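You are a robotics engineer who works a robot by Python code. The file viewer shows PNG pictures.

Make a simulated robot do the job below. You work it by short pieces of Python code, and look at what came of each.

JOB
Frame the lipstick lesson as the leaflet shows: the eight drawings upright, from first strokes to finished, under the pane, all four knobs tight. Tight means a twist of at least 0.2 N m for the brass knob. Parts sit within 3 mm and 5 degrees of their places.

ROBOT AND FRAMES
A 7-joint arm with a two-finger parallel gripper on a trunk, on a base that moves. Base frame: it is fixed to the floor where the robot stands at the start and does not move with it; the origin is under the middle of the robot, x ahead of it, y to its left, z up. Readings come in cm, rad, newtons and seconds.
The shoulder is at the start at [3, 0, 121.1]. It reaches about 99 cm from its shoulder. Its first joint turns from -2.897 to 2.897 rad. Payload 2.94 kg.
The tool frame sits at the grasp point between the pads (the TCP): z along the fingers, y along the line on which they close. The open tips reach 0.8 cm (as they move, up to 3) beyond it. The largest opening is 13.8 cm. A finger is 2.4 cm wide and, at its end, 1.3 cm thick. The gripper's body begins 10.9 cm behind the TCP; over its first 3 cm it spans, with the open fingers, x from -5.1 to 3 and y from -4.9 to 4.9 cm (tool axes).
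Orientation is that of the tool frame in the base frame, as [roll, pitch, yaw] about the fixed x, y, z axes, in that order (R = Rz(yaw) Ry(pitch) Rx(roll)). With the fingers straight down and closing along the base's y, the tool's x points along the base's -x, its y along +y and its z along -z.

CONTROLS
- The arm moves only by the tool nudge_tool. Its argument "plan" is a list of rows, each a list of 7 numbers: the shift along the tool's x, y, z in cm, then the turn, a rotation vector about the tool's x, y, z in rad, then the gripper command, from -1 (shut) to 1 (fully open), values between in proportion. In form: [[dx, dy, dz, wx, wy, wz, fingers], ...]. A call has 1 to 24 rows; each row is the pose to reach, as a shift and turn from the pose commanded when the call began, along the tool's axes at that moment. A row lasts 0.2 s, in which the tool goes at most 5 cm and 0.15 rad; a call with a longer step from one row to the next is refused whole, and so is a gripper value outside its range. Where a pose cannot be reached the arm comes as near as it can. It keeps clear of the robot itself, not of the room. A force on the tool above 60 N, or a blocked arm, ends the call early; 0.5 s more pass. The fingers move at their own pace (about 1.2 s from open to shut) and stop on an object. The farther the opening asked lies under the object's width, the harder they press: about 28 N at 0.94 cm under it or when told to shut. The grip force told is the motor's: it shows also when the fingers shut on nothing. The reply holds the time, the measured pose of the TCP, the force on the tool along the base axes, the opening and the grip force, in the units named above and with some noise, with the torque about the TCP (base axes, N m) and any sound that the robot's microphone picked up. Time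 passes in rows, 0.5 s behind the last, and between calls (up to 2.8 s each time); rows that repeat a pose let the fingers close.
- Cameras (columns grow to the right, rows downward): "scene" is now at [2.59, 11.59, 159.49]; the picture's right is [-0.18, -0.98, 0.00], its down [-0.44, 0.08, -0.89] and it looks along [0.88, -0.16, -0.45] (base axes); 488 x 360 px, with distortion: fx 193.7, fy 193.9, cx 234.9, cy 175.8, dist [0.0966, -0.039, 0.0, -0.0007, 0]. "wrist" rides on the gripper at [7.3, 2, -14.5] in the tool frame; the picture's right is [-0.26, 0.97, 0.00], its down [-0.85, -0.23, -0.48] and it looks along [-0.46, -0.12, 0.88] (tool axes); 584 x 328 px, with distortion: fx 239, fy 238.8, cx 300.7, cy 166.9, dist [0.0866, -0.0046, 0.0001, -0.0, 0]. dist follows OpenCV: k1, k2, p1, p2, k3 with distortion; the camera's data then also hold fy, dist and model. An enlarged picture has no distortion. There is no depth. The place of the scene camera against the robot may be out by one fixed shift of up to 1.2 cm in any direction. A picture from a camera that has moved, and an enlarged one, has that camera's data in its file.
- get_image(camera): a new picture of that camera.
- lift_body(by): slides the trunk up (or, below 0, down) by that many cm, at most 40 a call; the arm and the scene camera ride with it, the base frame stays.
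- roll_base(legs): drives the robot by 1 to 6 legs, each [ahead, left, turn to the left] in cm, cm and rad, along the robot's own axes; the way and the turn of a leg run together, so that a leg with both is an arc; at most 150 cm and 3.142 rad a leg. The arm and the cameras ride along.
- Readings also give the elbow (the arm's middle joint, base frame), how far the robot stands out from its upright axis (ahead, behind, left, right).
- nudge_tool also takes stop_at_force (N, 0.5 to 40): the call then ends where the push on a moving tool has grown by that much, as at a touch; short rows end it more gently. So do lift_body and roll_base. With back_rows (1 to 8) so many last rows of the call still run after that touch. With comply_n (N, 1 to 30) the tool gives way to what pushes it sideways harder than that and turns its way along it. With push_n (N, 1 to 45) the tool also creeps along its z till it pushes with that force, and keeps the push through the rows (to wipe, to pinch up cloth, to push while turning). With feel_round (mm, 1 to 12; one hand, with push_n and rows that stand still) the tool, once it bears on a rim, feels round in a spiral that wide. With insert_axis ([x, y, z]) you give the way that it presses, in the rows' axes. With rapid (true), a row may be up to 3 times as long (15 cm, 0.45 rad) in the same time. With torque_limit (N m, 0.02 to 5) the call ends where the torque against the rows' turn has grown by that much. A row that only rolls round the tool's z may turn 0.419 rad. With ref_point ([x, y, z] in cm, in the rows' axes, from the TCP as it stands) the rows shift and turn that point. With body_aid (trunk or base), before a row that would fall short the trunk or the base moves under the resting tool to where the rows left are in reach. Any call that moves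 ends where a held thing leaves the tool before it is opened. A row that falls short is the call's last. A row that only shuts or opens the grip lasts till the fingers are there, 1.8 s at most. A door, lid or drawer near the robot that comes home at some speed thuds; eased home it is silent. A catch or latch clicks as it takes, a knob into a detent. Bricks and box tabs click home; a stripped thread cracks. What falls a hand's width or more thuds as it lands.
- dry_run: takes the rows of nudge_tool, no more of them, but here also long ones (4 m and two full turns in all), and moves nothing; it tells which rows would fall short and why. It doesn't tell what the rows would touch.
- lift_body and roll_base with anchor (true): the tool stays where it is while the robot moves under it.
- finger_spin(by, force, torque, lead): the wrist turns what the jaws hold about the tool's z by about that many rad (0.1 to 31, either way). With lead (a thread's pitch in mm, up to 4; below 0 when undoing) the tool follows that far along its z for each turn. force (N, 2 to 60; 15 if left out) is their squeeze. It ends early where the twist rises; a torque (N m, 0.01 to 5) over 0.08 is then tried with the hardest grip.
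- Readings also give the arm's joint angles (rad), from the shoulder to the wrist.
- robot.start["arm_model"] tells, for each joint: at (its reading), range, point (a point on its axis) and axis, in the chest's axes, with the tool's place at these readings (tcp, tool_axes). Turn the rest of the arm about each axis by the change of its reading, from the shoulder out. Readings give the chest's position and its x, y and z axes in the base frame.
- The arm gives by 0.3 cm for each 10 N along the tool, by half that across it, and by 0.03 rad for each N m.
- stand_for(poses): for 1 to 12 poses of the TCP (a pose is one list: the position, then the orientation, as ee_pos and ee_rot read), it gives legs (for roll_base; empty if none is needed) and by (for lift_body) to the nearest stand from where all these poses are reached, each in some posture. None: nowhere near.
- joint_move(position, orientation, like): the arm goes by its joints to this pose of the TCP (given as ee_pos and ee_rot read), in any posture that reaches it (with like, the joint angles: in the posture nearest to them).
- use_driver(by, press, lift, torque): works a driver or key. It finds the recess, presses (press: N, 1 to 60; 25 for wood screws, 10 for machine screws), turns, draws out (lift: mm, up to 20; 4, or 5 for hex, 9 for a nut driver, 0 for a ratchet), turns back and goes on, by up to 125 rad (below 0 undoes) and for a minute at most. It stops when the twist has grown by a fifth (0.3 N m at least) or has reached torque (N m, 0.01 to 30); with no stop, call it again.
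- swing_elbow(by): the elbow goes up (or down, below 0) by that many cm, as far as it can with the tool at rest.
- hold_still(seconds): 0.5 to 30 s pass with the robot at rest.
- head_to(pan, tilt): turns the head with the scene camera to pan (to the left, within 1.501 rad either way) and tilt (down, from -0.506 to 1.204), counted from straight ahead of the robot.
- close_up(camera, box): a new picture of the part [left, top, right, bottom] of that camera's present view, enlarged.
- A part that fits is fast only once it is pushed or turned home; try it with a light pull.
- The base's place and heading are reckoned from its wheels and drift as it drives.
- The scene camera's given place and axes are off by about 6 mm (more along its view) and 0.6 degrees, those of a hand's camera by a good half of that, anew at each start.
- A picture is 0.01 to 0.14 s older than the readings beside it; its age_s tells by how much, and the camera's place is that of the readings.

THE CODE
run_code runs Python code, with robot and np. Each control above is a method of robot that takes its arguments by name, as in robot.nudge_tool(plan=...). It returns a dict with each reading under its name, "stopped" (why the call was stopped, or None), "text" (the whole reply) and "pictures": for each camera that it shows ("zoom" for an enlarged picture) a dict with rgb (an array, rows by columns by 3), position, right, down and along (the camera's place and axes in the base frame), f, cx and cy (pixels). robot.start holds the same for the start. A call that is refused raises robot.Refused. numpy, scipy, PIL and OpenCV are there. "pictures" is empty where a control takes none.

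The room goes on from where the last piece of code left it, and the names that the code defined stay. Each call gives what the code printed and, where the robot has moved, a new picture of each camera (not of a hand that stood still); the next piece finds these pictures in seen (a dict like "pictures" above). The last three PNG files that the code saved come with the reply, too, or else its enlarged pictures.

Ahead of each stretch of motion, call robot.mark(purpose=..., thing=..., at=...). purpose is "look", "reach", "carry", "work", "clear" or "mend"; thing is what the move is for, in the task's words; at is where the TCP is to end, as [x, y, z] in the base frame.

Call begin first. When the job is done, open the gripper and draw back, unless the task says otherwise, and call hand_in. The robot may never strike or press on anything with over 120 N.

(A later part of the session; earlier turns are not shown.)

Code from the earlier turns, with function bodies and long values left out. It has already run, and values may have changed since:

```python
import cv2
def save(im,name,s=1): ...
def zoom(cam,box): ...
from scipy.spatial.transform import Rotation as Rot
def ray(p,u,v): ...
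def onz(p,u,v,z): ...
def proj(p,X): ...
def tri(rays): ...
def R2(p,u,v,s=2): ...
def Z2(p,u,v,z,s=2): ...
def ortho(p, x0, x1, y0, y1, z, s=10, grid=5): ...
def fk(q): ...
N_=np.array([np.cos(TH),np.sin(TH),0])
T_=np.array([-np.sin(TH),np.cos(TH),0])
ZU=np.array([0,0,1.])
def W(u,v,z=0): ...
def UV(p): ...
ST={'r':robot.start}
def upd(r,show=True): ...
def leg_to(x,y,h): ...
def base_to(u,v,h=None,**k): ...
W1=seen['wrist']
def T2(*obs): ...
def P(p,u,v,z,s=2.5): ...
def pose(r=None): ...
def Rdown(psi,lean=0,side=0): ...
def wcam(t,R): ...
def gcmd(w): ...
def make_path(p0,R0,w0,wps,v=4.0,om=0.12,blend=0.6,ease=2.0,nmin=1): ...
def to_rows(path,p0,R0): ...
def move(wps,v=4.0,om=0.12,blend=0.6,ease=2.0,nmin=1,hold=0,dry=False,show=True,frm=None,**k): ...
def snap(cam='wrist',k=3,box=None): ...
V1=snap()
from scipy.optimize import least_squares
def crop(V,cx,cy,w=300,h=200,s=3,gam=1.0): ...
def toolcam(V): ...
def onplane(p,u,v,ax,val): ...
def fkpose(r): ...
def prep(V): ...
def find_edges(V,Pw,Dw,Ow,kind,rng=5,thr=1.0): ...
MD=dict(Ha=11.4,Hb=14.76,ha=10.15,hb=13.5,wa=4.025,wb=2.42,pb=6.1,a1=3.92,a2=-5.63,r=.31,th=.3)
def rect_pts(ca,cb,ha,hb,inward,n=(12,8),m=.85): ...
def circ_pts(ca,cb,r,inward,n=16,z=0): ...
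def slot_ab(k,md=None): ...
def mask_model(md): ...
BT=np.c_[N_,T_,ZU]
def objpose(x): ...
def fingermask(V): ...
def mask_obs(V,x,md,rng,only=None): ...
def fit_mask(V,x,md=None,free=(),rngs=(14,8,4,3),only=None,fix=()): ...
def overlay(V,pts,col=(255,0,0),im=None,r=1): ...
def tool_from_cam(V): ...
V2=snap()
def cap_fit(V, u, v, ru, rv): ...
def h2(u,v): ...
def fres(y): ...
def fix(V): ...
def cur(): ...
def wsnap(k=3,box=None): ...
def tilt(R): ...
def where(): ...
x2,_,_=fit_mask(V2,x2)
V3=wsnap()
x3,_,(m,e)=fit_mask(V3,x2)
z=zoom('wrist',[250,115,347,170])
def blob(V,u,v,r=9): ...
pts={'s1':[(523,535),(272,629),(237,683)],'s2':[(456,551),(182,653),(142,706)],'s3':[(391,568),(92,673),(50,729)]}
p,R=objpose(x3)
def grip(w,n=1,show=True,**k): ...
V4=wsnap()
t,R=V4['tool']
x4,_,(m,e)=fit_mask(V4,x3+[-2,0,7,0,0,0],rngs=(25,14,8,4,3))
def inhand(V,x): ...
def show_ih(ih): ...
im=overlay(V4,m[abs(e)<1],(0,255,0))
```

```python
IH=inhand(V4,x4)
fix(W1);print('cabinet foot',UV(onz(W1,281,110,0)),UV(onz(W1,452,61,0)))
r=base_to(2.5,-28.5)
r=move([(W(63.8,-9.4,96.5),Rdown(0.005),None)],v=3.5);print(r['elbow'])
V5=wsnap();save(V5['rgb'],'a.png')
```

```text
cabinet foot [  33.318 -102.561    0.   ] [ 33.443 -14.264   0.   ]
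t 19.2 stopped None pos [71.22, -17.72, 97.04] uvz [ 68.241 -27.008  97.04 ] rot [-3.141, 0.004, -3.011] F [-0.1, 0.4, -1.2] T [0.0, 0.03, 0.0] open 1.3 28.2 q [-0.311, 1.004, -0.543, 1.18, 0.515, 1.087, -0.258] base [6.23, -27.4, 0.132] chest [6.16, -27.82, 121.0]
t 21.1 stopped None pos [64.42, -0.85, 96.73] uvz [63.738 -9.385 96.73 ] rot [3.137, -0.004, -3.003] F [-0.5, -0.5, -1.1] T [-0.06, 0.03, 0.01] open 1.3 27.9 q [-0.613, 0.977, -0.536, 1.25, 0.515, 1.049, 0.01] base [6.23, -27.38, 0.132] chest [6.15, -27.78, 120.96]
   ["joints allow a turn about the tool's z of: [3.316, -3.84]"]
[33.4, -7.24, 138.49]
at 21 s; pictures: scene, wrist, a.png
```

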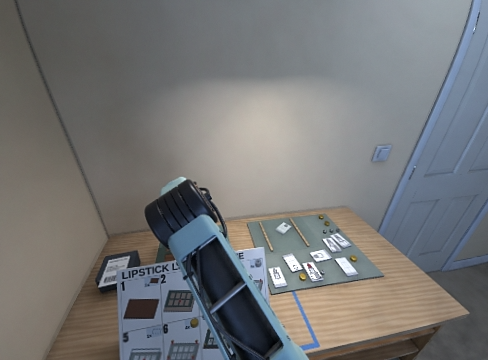

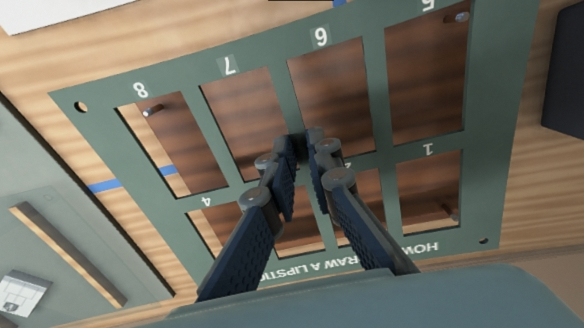

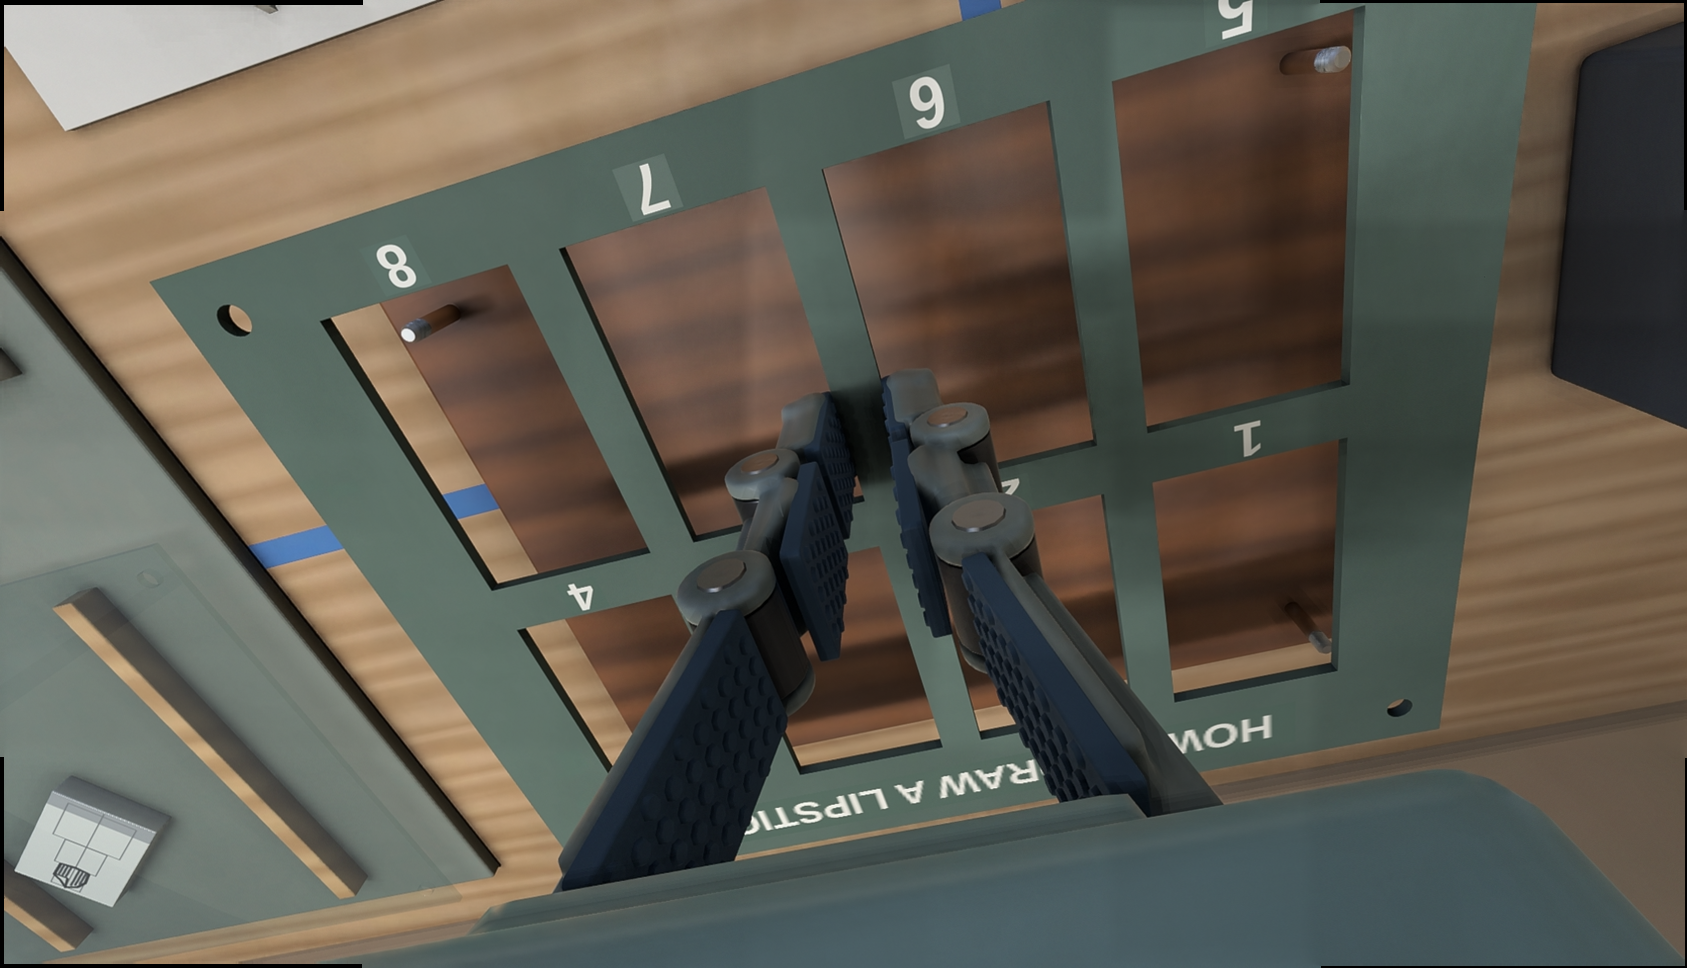

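```python
def wz(V,X,k=6,w=None):
    """6x wrist zoom round the world point X (camera must not have moved since V)"""
    raw=robot.get_image(camera='wrist')['pictures']['wrist'];raw=fix(dict(raw))
    u,v=proj(raw,X)[0];bw,bh=584/k,328/k
    l=float(np.clip(u-bw/2,0,584-bw));t=float(np.clip(v-bh/2,0,328-bh))
    z=fix(zoom('wrist',[l,t,l+bw,t+bh]));z['cam']='wristzoom';return z
studs0=[onz(V5,430,325,87.5),onz(V5,1315,60,87.5),onz(V5,1308,625,87.5)]
ZS=[wz(V5,X) for X in studs0]
ims=[]
for z,X in zip(ZS,studs0):
    c=proj(z,X)[0];ims.append(crop(z,c[0],c[1],200,140,5,.65));print(int(c[0]-100),int(c[1]-70))
save(np.vstack(ims[:2]),'a.png');save(ims[2],'b.png')
```

```text
185 94
194 37
198 91
at 21 s; pictures: a.png, b.png
```

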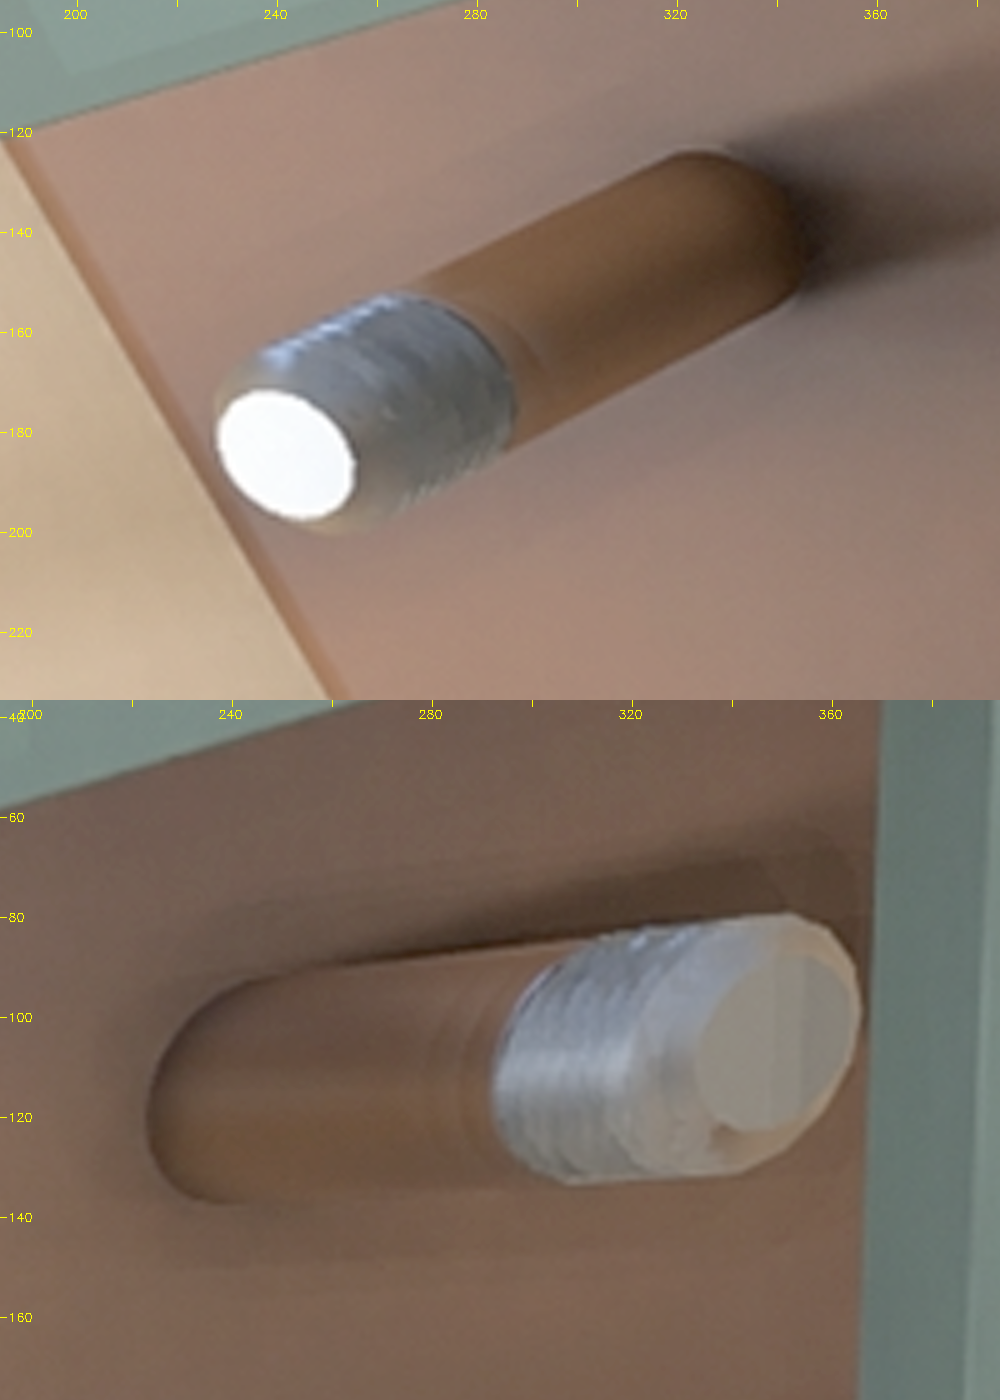

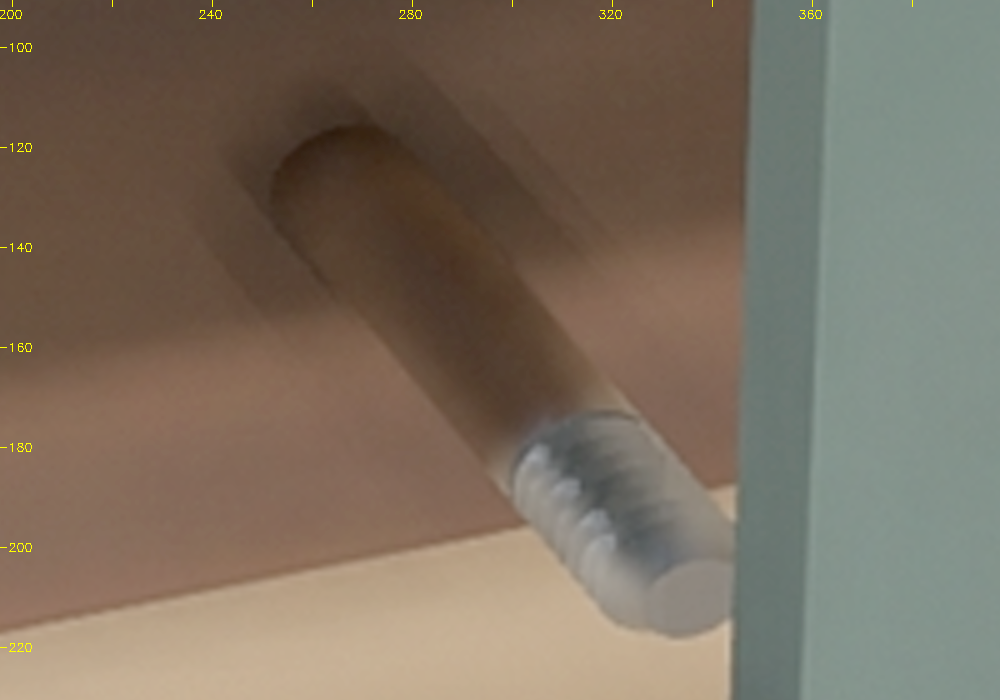

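```python
SG={'NR':(-1,-1),'NL':(-1,1),'FL':(1,1),'FR':(1,-1)}
def stud_xy(b,k,z=0):
    c,s_=np.cos(b[3]),np.sin(b[3]);a,bb=SG[k][0]*MD['ha'],SG[k][1]*MD['hb']
    return W(b[0]+c*a-s_*bb,b[1]+s_*a+c*bb,b[2]+z)
ob=[('NR',ZS[0],(241.8,184.6)),('NL',ZS[1],(348.8,104.8)),('FL',ZS[2],(336.0,210.2))]
s=least_squares(lambda b:np.concatenate([proj(z,stud_xy(b,k))[0]-uv for k,z,uv in ob]),[69.8,-9.4,88.8,0]);print(s.x.round(4).tolist(),s.fun)
bt=s.x.copy()
print([UV(onz(z,*uv,bt[2])) for k,z,uv in ob])
ims=[]
for (k,z,uv),X in zip(ob,studs0):
    im=z['rgb'].copy();im=np.clip((im/255.)**.65*255,0,255).astype(np.uint8);zz_=dict(z);zz_['rgb']=cv2.resize(im,None,fx=3,fy=3,interpolation=cv2.INTER_CUBIC)
    for dz,rr in [(0,.21),(-.1,.3),(-.75,.3),(-2.6,.3)]:
        q=proj(z,circ_pts(0,0,rr,False,40)[0]+stud_xy(bt,k,dz));zz_['rgb']=overlay(zz_,q*3+1,(255,0,0),zz_['rgb'])
    c=proj(z,X)[0]*3;ims.append(crop(zz_,c[0],c[1],600,420,1))
save(np.vstack(ims),'a.png')
x5,_,_=fit_mask(V5,[66.9,-9.4,94.2,0,0,0],rngs=(25,14,8,4,3));show_ih(inhand(V5,x5));where()
print('leaflet base corner',UV(onz(V5,66,130,85.3)),'tape',UV(onz(V5,250,543,85.1)))
```

```text
[68.9409, -8.7674, 89.3919, 0.0066] [ 0.2   -0.61  -0.778 -0.007  0.914  0.777]
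[array([ 58.996, -22.341,  89.392]), array([58.813,  4.676, 89.392]), array([78.869,  4.781, 89.392])]
mask fit [67.077 -9.161 94.178] [0.001, 0.008, 0.0055] n 330 med 0.18 {}
in hand [-3.35   0.022  2.406] [0.0001, 0.0048, -0.0003]
tool [63.735 -9.204 96.595] psi,lean,side [0.0052, -0.0032, 0.0011]
leaflet base corner [ 50.755 -32.045  85.3  ] tape [ 65.628 -36.53   85.1  ]
at 21 s; pictures: a.png
```

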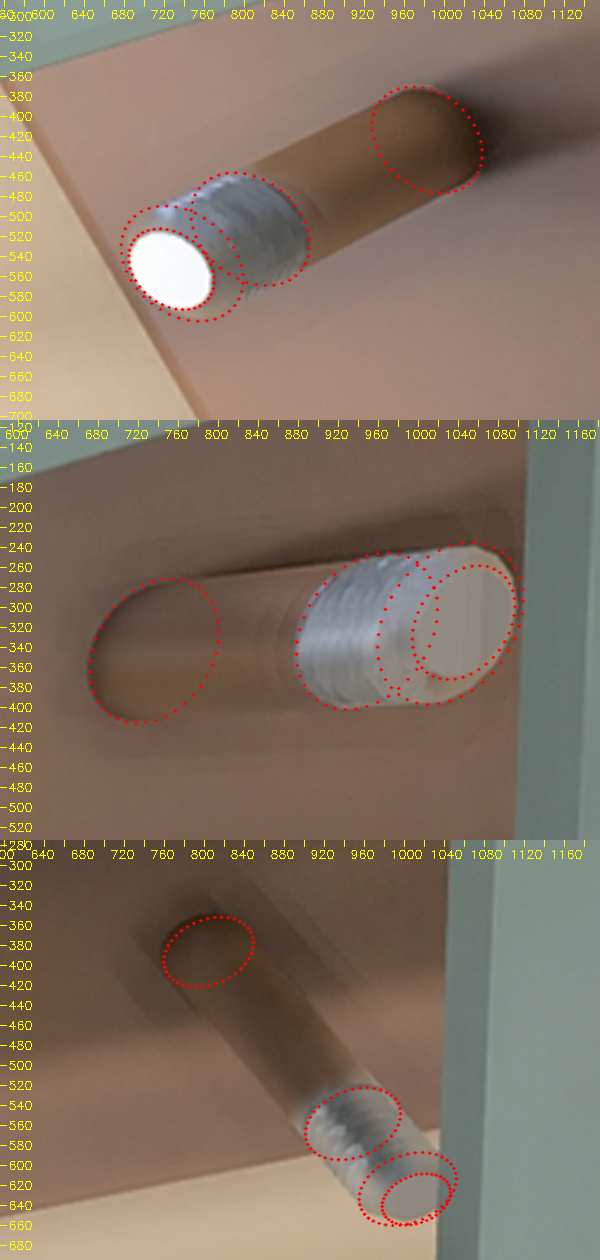

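```python
def line_meas(V,b,z,a0,b0,a1,b1,out,kind=1,rng=10,n=12):
    """edge of the board plane from (a0,b0) to (a1,b1) in board axes; returns measured points in board axes"""
    p,R=objpose([b[0],b[1],z,0,0,b[3]]);Pm=np.c_[np.linspace(a0,a1,n),np.linspace(b0,b1,n),np.zeros(n)]
    D=(Pm[-1]-Pm[0]);D/=np.linalg.norm(D)
    m,nn,ok=find_edges(V,Pm@R.T+p,np.tile(R@D,(n,1)),np.tile(R@np.array([*out,0.]),(n,1)),kind,rng)
    return np.array([R.T@(onz(V,*q,z)-p) for q in m[ok]])[:,:2]
ZB=bt[2]-2.6
print(line_meas(V5,bt,ZB,-10,-15.6,-5,-15.6,(0,-1)).T);print(line_meas(V5,bt,ZB,4,-15.6,8,-15.6,(0,-1)).T)
print(line_meas(V5,bt,ZB,12.2,8,12.2,12,(1,0)).T);print(line_meas(V5,bt,ZB,12.2,-8,12.2,-3,(1,0)).T)
def tool_for(ih,x):
    p,Ro=objpose(x);R=Ro@ih[1].T;return p-R@ih[0],R
IH=inhand(V5,x5)
p,R=tool_for(IH,[bt[0],bt[1],bt[2]+.75,0,0,bt[3]])
r=move([(p+[0,0,1.5],R,None,2.5),(p,R,None,1.2)])
V6=wsnap();t,R=where()
pm,Rm=t+R@IH[0],R@IH[1];x6=np.r_[UV(pm),Rot.from_matrix(BT.T@Rm).as_euler('xyz')];print(x6.round(4).tolist())
save(V6['rgb'],'a.png')
```

```text
[[ -9.991  -9.536  -9.082  -8.627  -8.173  -7.718  -7.263  -6.808  -6.353  -5.899  -5.444  -4.99 ]
 [-15.646 -15.645 -15.645 -15.646 -15.643 -15.642 -15.643 -15.643 -15.644 -15.643 -15.645 -15.64 ]]
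[[  4.01    4.372   4.736   5.1     5.463   5.827   6.192   6.555   6.918   7.28    7.646   8.008]
 [-15.63  -15.627 -15.627 -15.628 -15.624 -15.627 -15.629 -15.627 -15.626 -15.621 -15.626 -15.623]]
[[12.096 12.089 12.089 12.089 12.088 12.087 12.087 12.086 12.084 12.085 12.082]
 [ 8.357  8.719  9.082  9.446  9.809 10.172 10.535 10.898 11.26  11.624 11.986]]
[[12.109 12.11  12.106 12.105 12.105 12.105 12.104 12.102 12.102 12.1   12.101 12.102]
 [-7.985 -7.531 -7.077 -6.623 -6.169 -5.715 -5.261 -4.807 -4.353 -3.898 -3.445 -2.991]]
t 22.5 stopped None pos [66.28, -0.09, 92.38] uvz [65.683 -8.878 92.38 ] rot [-3.141, 0.01, -3.001] F [0.3, 0.2, -1.4] T [-0.02, 0.06, 0.02] open 1.3 28.0 q [-0.581, 1.082, -0.51, 1.161, 0.525, 1.016, 0.024] base [6.23, -27.37, 0.132] chest [6.17, -27.77, 120.96]
   ["joints allow a turn about the tool's z of: [3.142, -3.665]"]
tool [65.721 -8.915 92.357] psi,lean,side [0.0052, 0.0081, -0.004]
[69.0905, -8.8842, 89.9775, -0.0041, -0.0033, 0.0055]
at 22 s; pictures: scene, wrist, a.png
```

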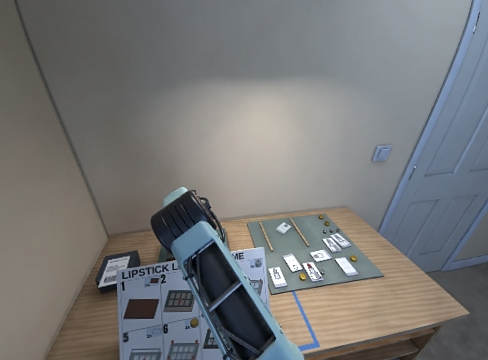

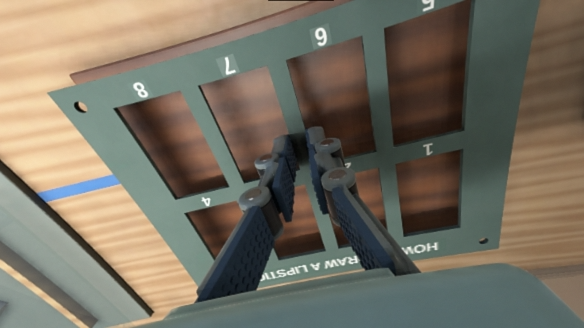

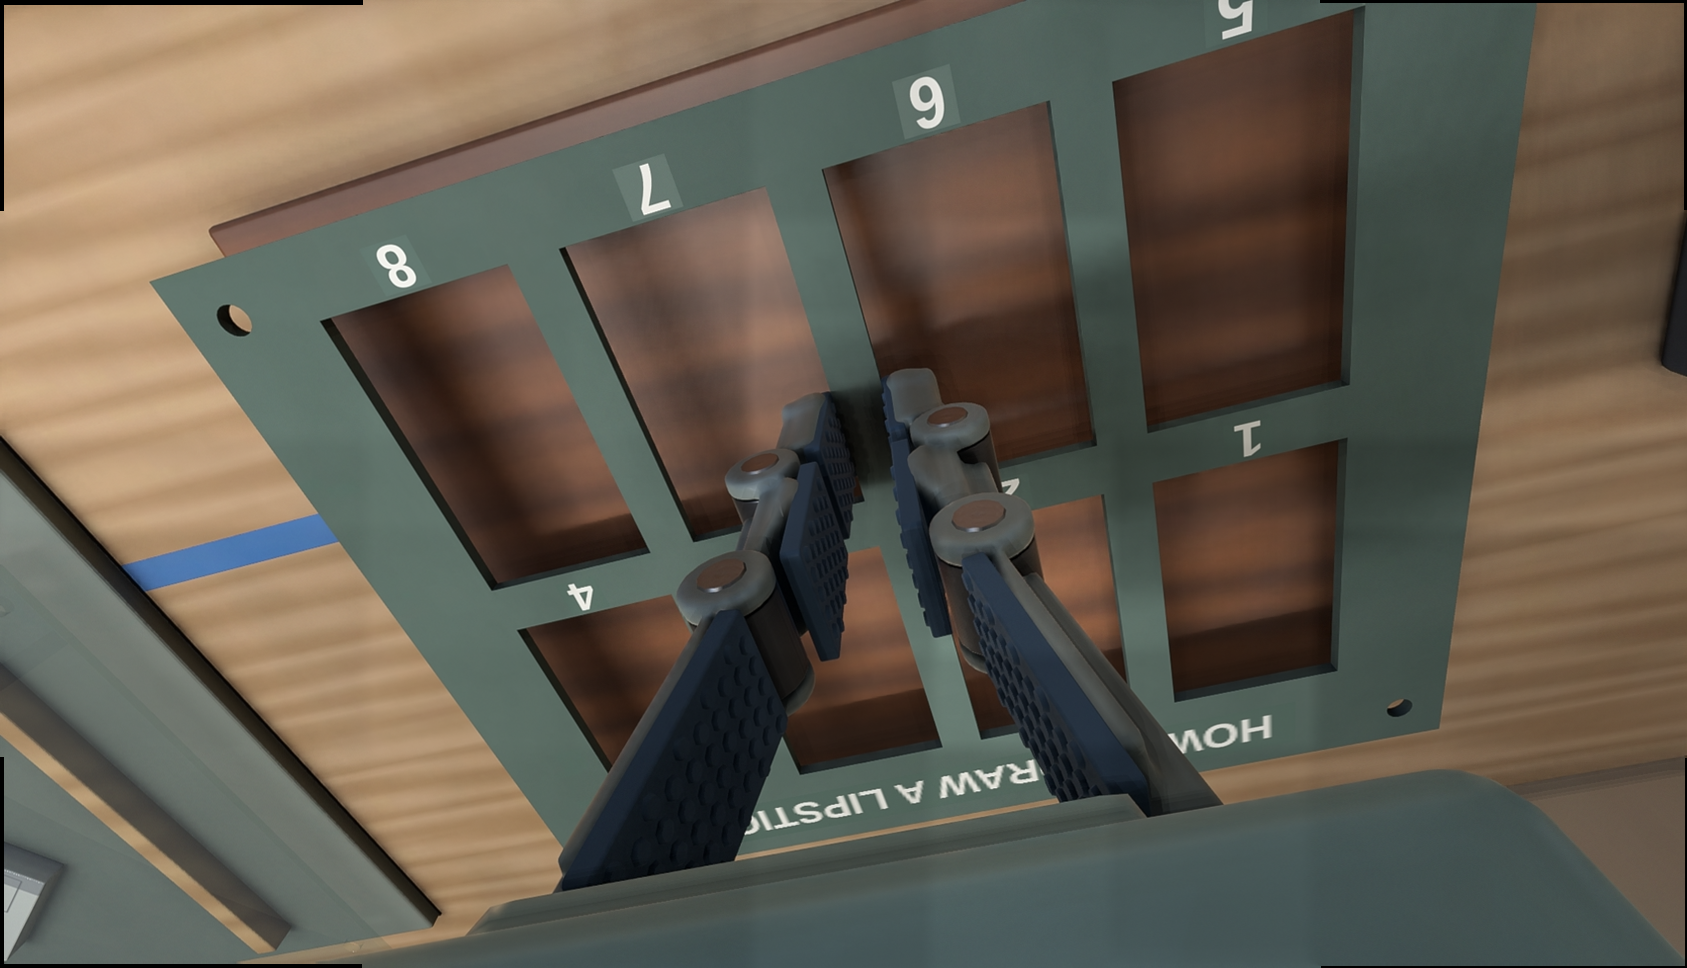

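```python
e1=line_meas(V6,bt,ZB,-12.2,-15,-12.2,2,(-1,0),n=20);print(e1.T)
e2=line_meas(V6,bt,ZB,-11.95,-15.65,-11.6,-15.65,(0,-1),n=4);print(e2.T)
z=wz(V6,stud_xy(bt,'NR',-1)+W(-1,-1));save(np.clip((z['rgb']/255.)**.7*255,0,255).astype(np.uint8),'a.png',2)
print(UV(V6['position']))
```

```text
[[-12.082 -12.08  -12.079 -12.077 -12.077 -12.073 -12.076 -12.073 -12.074 -12.072 -12.071 -12.071 -12.072 -12.07  -12.069 -12.068 -12.067 -12.067 -12.066]
 [-15.042 -14.145 -13.248 -12.351 -11.453 -10.556  -9.658  -8.761  -7.863  -6.965  -6.067  -5.17   -4.272  -3.374  -2.476  -1.578  -0.68    0.218   1.116]]
[[-11.95  -11.83  -11.713 -11.596]
 [-15.651 -15.668 -15.668 -15.668]]
[ 58.436  -6.951 106.816]
at 22 s; pictures: a.png
```

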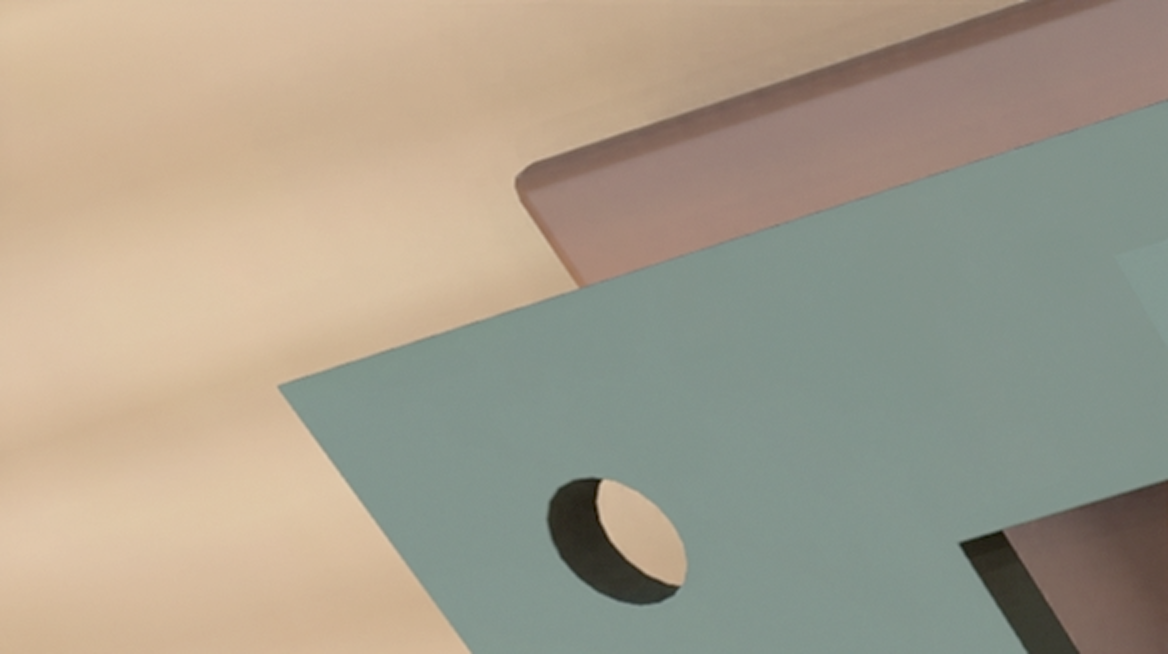

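```python
t,R=cur()
Rl=Rot.from_rotvec(N_*.004+T_*.003).as_matrix()@R
r=move([(t+W(0,.08,-.1),Rl,None,.3),(t+W(0,.08,-.9),None,None,.3),(t+W(0,.08,-2.95),None,None,.5)],ease=1,blend=.3,stop_at_force=7)
t,R=where()
V7=wsnap();x7,_,_=fit_mask(V7,[69,-8.8,UV(t)[2]-2.4,0,0,.005],rngs=(25,14,8,4,3));show_ih(inhand(V7,x7))
save(V7['rgb'],'a.png')
```

```text
t 24.6 stopped None pos [66.25, -0.02, 89.52] uvz [65.662 -8.805 89.52 ] rot [3.136, 0.008, -3.001] F [0.7, 0.1, -0.8] T [0.0, -0.01, 0.02] open 1.3 27.5 q [-0.567, 1.126, -0.485, 1.157, 0.538, 0.97, 0.016] base [6.23, -27.38, 0.132] chest [6.16, -27.77, 120.97]
   ["joints allow a turn about the tool's z of: [3.142, -3.665]"]
tool [65.631 -8.814 89.427] psi,lean,side [0.0044, 0.0078, 0.0048]
mask fit [68.999 -8.766 87.048] [0.0043, -0.0031, 0.0043] n 347 med 0.21 {}
in hand [-3.349  0.022  2.406] [0.0004, 0.0047, 0.0002]
at 25 s; pictures: scene, wrist, a.png
```

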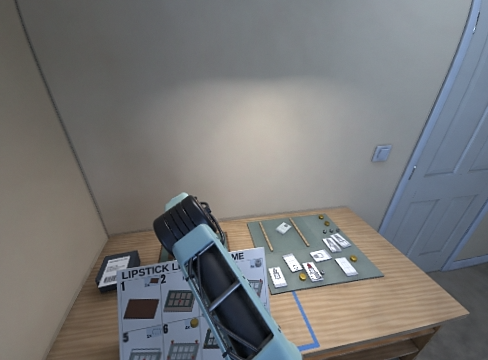

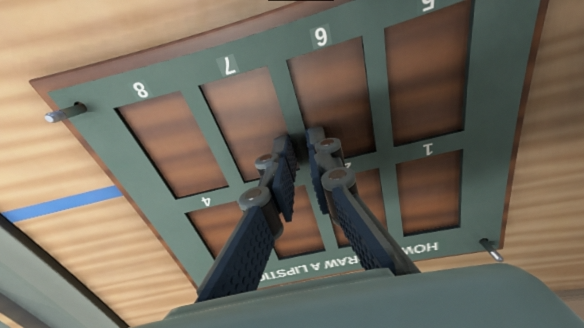

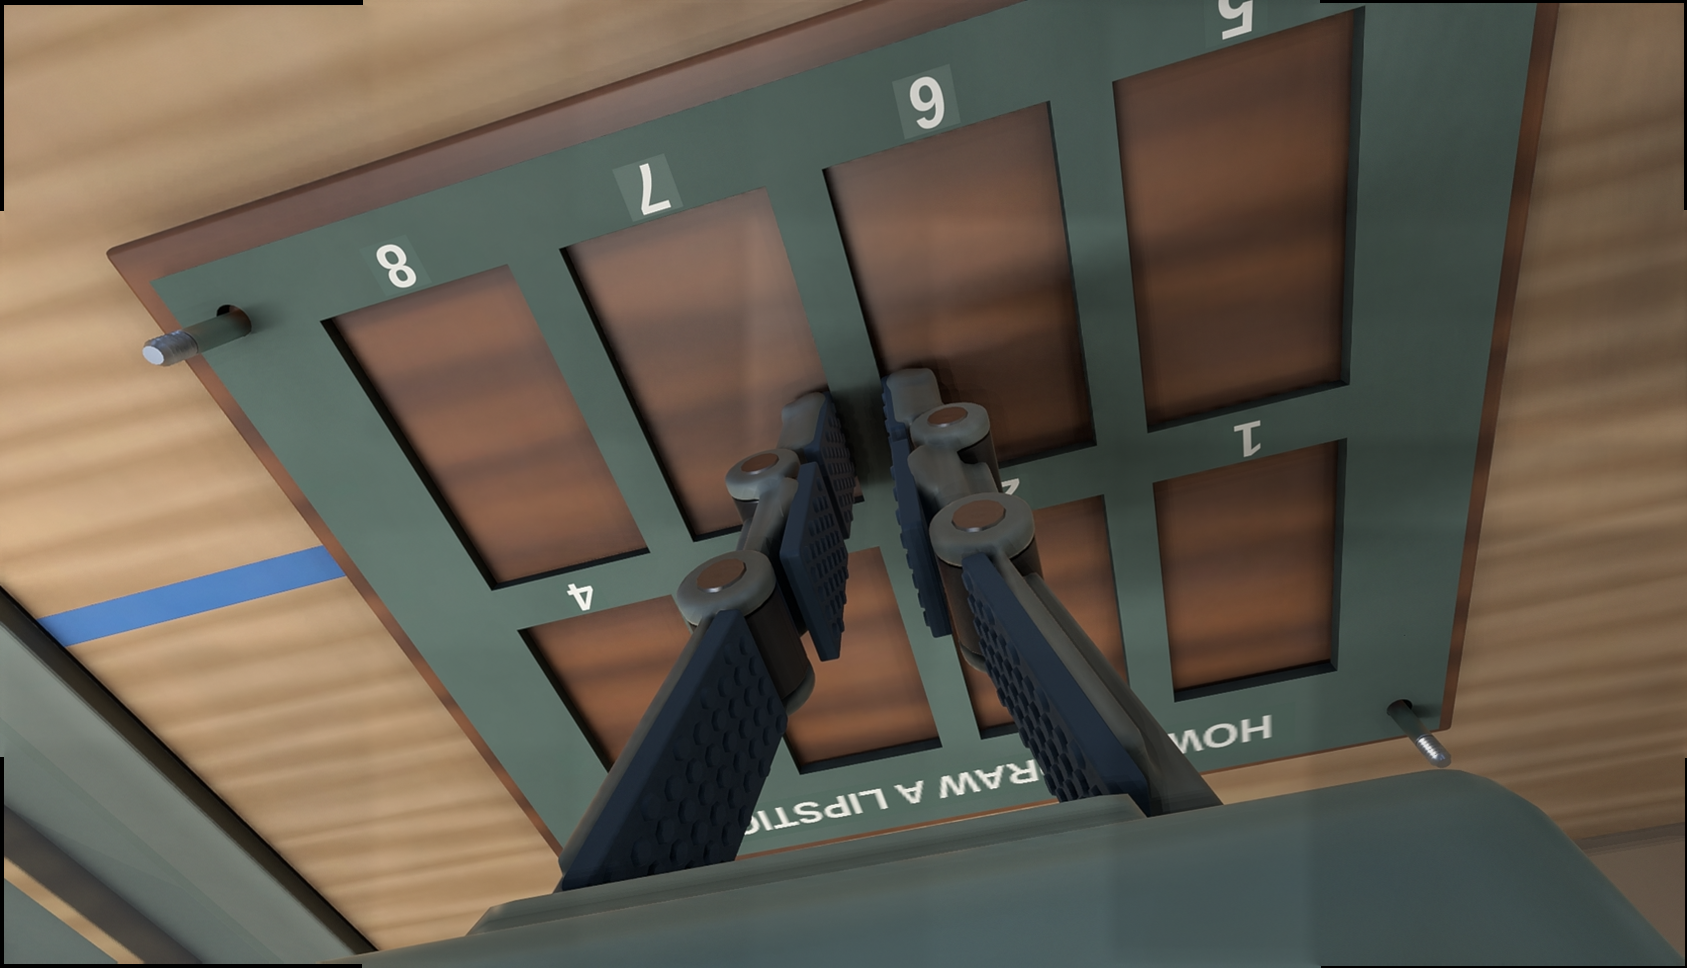

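```python
p,Rm=objpose(x7)
for k,uv in [('NR',(153,355)),('FL',(1441,760))]:
    c=p+Rm@np.array([SG[k][0]*MD['ha'],SG[k][1]*MD['hb'],0]);o,d=ray(V7,*uv)
    X,e=tri([(o,d),(c,Rm[:,2])]);print(k,'tip above mat top',(X-c)@Rm[:,2],e)
t,R=cur()
robot.mark(purpose='work',thing='back board',at=(t+W(-3.6,0,0)).tolist())
r=move([(t+W(-3.6,0,-.03),None,None,.5)],ease=2,stop_at_force=18)
t,R=where()
V8=wsnap();x8,_,_=fit_mask(V8,x7+[-3.6,0,0,0,0,0],rngs=(25,14,8,4,3));show_ih(inhand(V8,x8))
save(V8['rgb'],'a.png',.7)
```

```text
NR tip above mat top 2.2850079790786646 [0.051525414870368026, 0.05152541487036425]
FL tip above mat top 2.003875209654038 [0.03518876985120919, 0.035188769851211985]
t 26.9 stopped None pos [62.91, -0.5, 89.58] uvz [62.288 -8.838 89.58 ] rot [3.135, 0.016, -3.005] F [6.2, 1.1, 0.8] T [-0.02, -0.06, -0.03] open 1.3 28.1 q [-0.614, 1.038, -0.475, 1.344, 0.541, 0.869, -0.009] base [6.23, -27.37, 0.132] chest [6.2, -27.77, 120.97]
   ["joints allow a turn about the tool's z of: [3.316, -3.84]"]
tool [62.338 -8.849 89.53 ] psi,lean,side [0.0046, 0.0149, 0.0051]
mask fit [65.737 -8.805 87.13 ] [0.0036, 0.0028, 0.0025] n 343 med 0.2 {}
in hand [-3.363  0.016  2.45 ] [0.0014, 0.0177, 0.0021]
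at 27 s; pictures: scene, wrist, a.png
```

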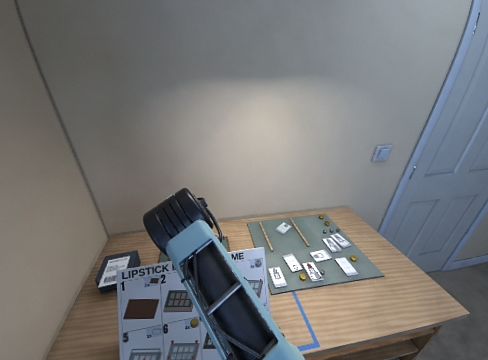

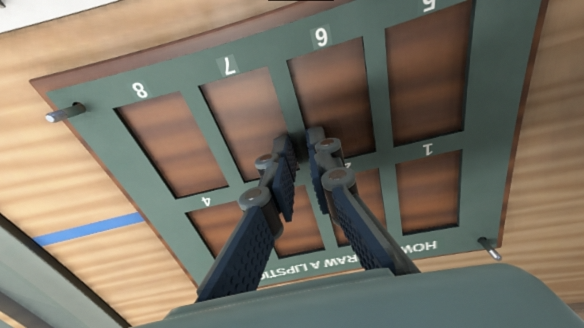

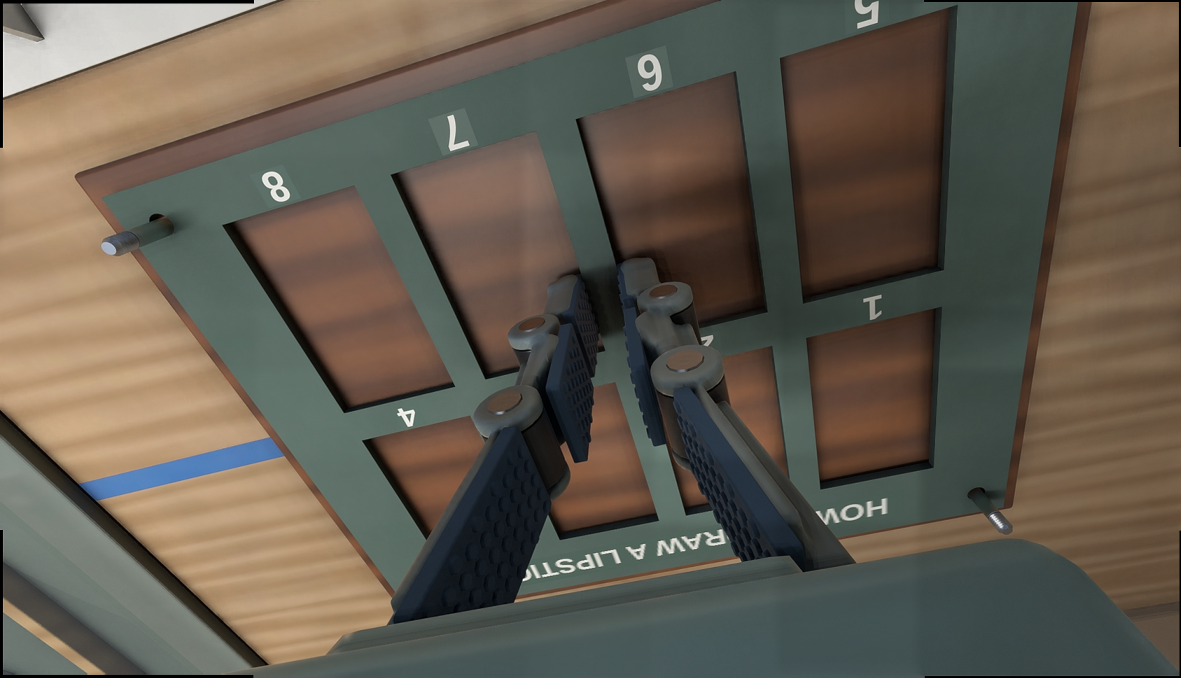

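```python
SC=snap('scene',6,[240,200,392,298])
def orthoT(p,u0,u1,v0,v1,z,s=25,grid=5,gam=1):
    us=u1-(np.arange(int((u1-u0)*s))+.5)/s; vs=v1-(np.arange(int((v1-v0)*s))+.5)/s
    U,Vv=np.meshgrid(us,vs,indexing='ij')
    X=U.reshape(-1,1)*N_+Vv.reshape(-1,1)*T_+z*ZU
    uv=proj(p,X).astype(np.float32);uv[(X-p['position'])@p['along']<1]=-10
    im=np.ascontiguousarray(cv2.remap(p['rgb'],uv[:,0].reshape(U.shape),uv[:,1].reshape(U.shape),cv2.INTER_CUBIC))
    if gam!=1: im=np.clip((im/255.)**gam*255,0,255).astype(np.uint8)
    if grid:
        for x in np.arange(np.ceil(u0/grid)*grid,u1,grid):
            r=int((u1-x)*s);cv2.line(im,(0,r),(8,r),(255,255,0),1);cv2.putText(im,'%g'%x,(10,r+4),0,.4,(255,255,0),1)
            for y in np.arange(np.ceil(v0/grid)*grid,v1,grid): cv2.circle(im,(int((v1-y)*s),r),1,(255,0,255),-1)
        for y in np.arange(np.ceil(v0/grid)*grid,v1,grid):
            c=int((v1-y)*s);cv2.line(im,(c,0),(c,8),(255,255,0),1);cv2.putText(im,'%g'%y,(c-10,20),0,.4,(255,255,0),1)
    return im
def sfix(S):
    S['position']=S['position']+W(-.3,1.35,-1.25);return S
sfix(SC)
save(orthoT(SC,45,90,-88,-34,86.6,24),'a.png')
```

```text
at 27 s; pictures: a.png
```

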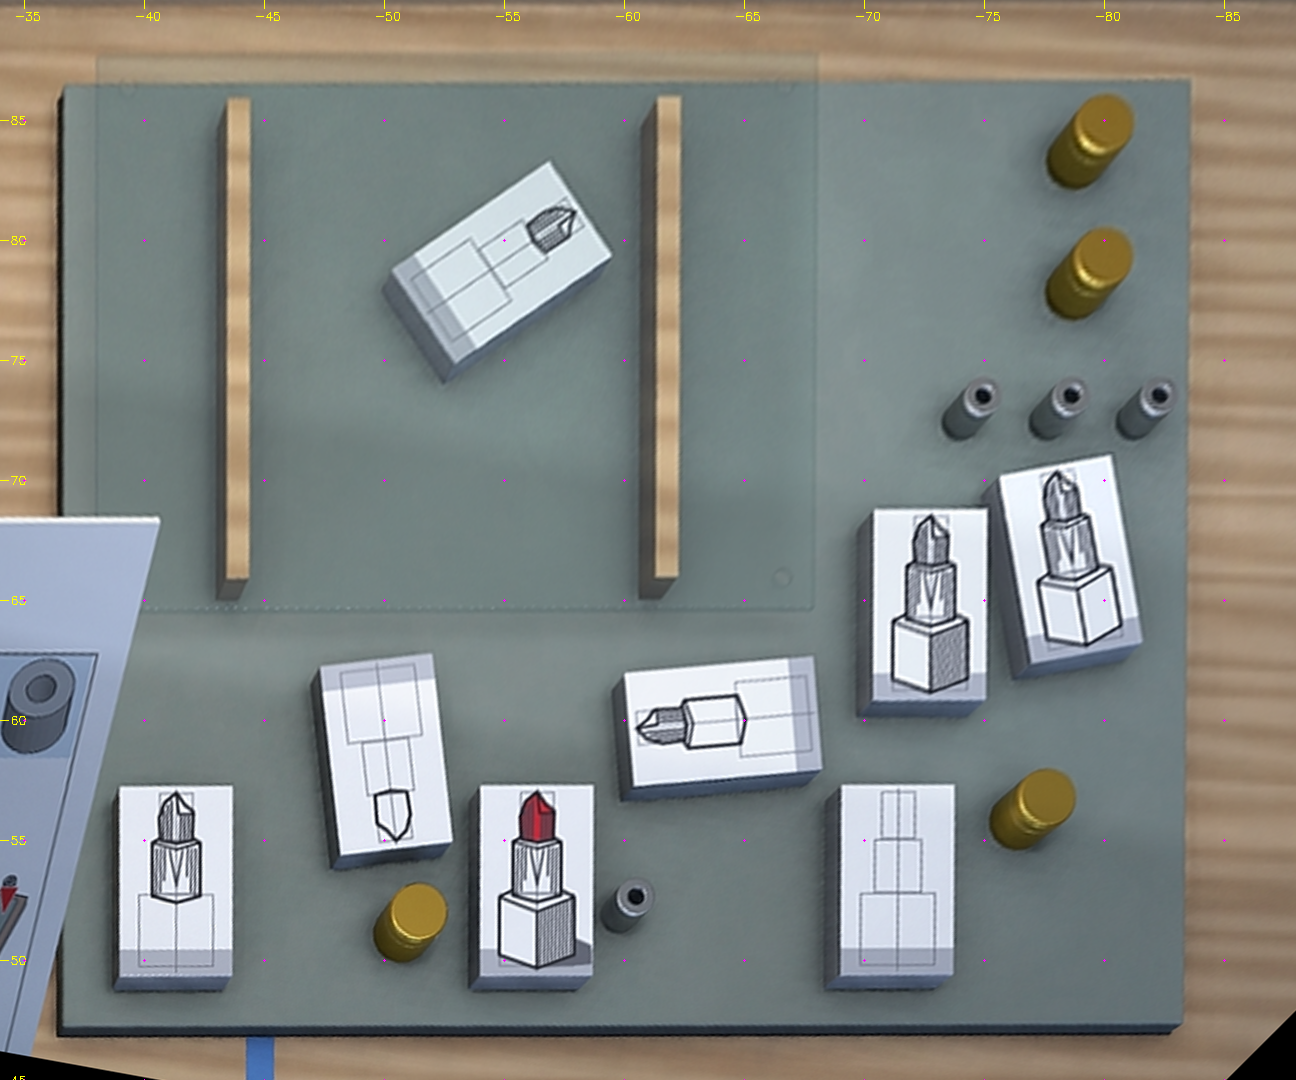

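```python
BRD=x8.copy();BRD[3:5]=0
def tipz(w): return 2.943-(7.76-np.sqrt(7.76**2-((w-3.1)/2)**2))-0.08
TILES={5:(53.35,-41.35,0),2:(58.5,-50.1,np.radians(-173.7)),8:(53.35,-56.35,0),4:(60,-64.1,np.radians(95)),1:(53.35,-71.4,0),7:(64.85,-72.75,0),6:(66.9,-78.6,np.radians(8.6)),3:(79.1,-55,np.radians(-55.5))}
TD=dict(a=3.95,b=2.36,th=.9)
def tile_model(td): return rect_pts(0,0,td['a'],td['b'],False,(24,14),.9)
def fit_tile(V,x,td=None,free=(),fix_=(2,3,4),rngs=(25,12,6,3),quiet=False,use=None):
    td=dict(td or TD);x=np.array(x,float);fr=[i for i in range(6) if i not in fix_];fm=fingermask(V)
    for rng in rngs:
        p,R=objpose(x);Pm,D,O=tile_model(td)
        m,n,ok=find_edges(V,Pm@R.T+p,D@R.T,O@R.T,-1,rng,thr=3)
        ii=m.round().astype(int)
        if use is not None: ok&=use(Pm)
        def res(y):
            xx=x.copy();xx[fr]=y[:len(fr)];d=dict(td);d.update(zip(free,y[len(fr):]));p,R=objpose(xx)
            return ((proj(V,tile_model(d)[0][ok]@R.T+p)-m[ok])*n[ok]).sum(1)
        s=least_squares(res,np.r_[x[fr],[td[k] for k in free]],loss='cauchy',f_scale=max(.4,rng/6));x[fr]=s.x[:len(fr)];td.update(zip(free,s.x[len(fr):]))
    if not quiet: print('tile fit',x[:3],np.round(x[3:],4).tolist(),'n',ok.sum(),'med',np.median(abs(s.fun)).round(2),'in',(abs(s.fun)<1).sum(),{k:round(float(td[k]),3) for k in free})
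    return x,td,(m[ok],s.fun)
def showfit(V,fits,name='a.png',s=1,box=None):
    im=V['rgb'].copy()
    for m,e in fits: im=overlay(V,m[abs(e)<1],(0,255,0),im);im=overlay(V,m[abs(e)>=1],(255,0,0),im)
    if box: im=im[box[1]:box[3],box[0]:box[2]]
    save(im,name,s)
t,R=cur();u,v,z=UV(t)
robot.mark(purpose='clear',thing='window mat',at=W(u,v,95).tolist())
r=move([(t+W(.15,0,.05),None,2.6)],nmin=2)
robot.mark(purpose='reach',thing='drawing 2',at=W(59.3,-50,89).tolist())
r=move([(W(u+.3,v,95.5),None,3.5,2.5),(W(62.5,-38,96),Rdown(.08),5.9),(W(59.3,-50,93),Rdown(.11),5.9)],v=4,blend=.8)
V9=wsnap()
xt,td,f=fit_tile(V9,[*TILES[2][:2],86.7,0,0,TILES[2][2]],free=('a','b'));showfit(V9,[f]);where()
```

```text
t 28.0 stopped None pos [62.68, -0.58, 89.54] uvz [62.05  -8.887 89.54 ] rot [3.132, 0.006, -3.004] F [-0.4, 0.0, 0.2] T [-0.02, 0.0, -0.02] open 2.57 0.0 q [-0.611, 1.04, -0.471, 1.34, 0.541, 0.878, -0.01] base [6.23, -27.37, 0.132] chest [6.15, -27.78, 120.97]
   ["joints allow a turn about the tool's z of: [3.316, -3.84]"]
t 31.4 stopped None pos [65.58, -41.64, 93.31] uvz [ 59.479 -49.969  93.31 ] rot [-3.141, -0.003, -2.899] F [-0.3, 0.3, 0.4] T [0.03, 0.0, 0.04] open 5.87 0.1 q [0.087, 0.939, -0.466, 1.412, 0.476, 0.904, -0.796] base [6.23, -27.37, 0.132] chest [6.04, -27.71, 121.03]
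   ["joints allow a turn about the tool's z of: [4.189, -3.142]"]
tile fit [ 58.635 -50.448  86.7  ] [0.0, 0.0, -3.0219] n 76 med 0.07 in 76 {'a': 3.975, 'b': 2.381}
tool [ 59.642 -50.071  93.324] psi,lean,side [0.1092, -0.0013, -0.0036]
at 31 s; pictures: scene, wrist, a.png
```

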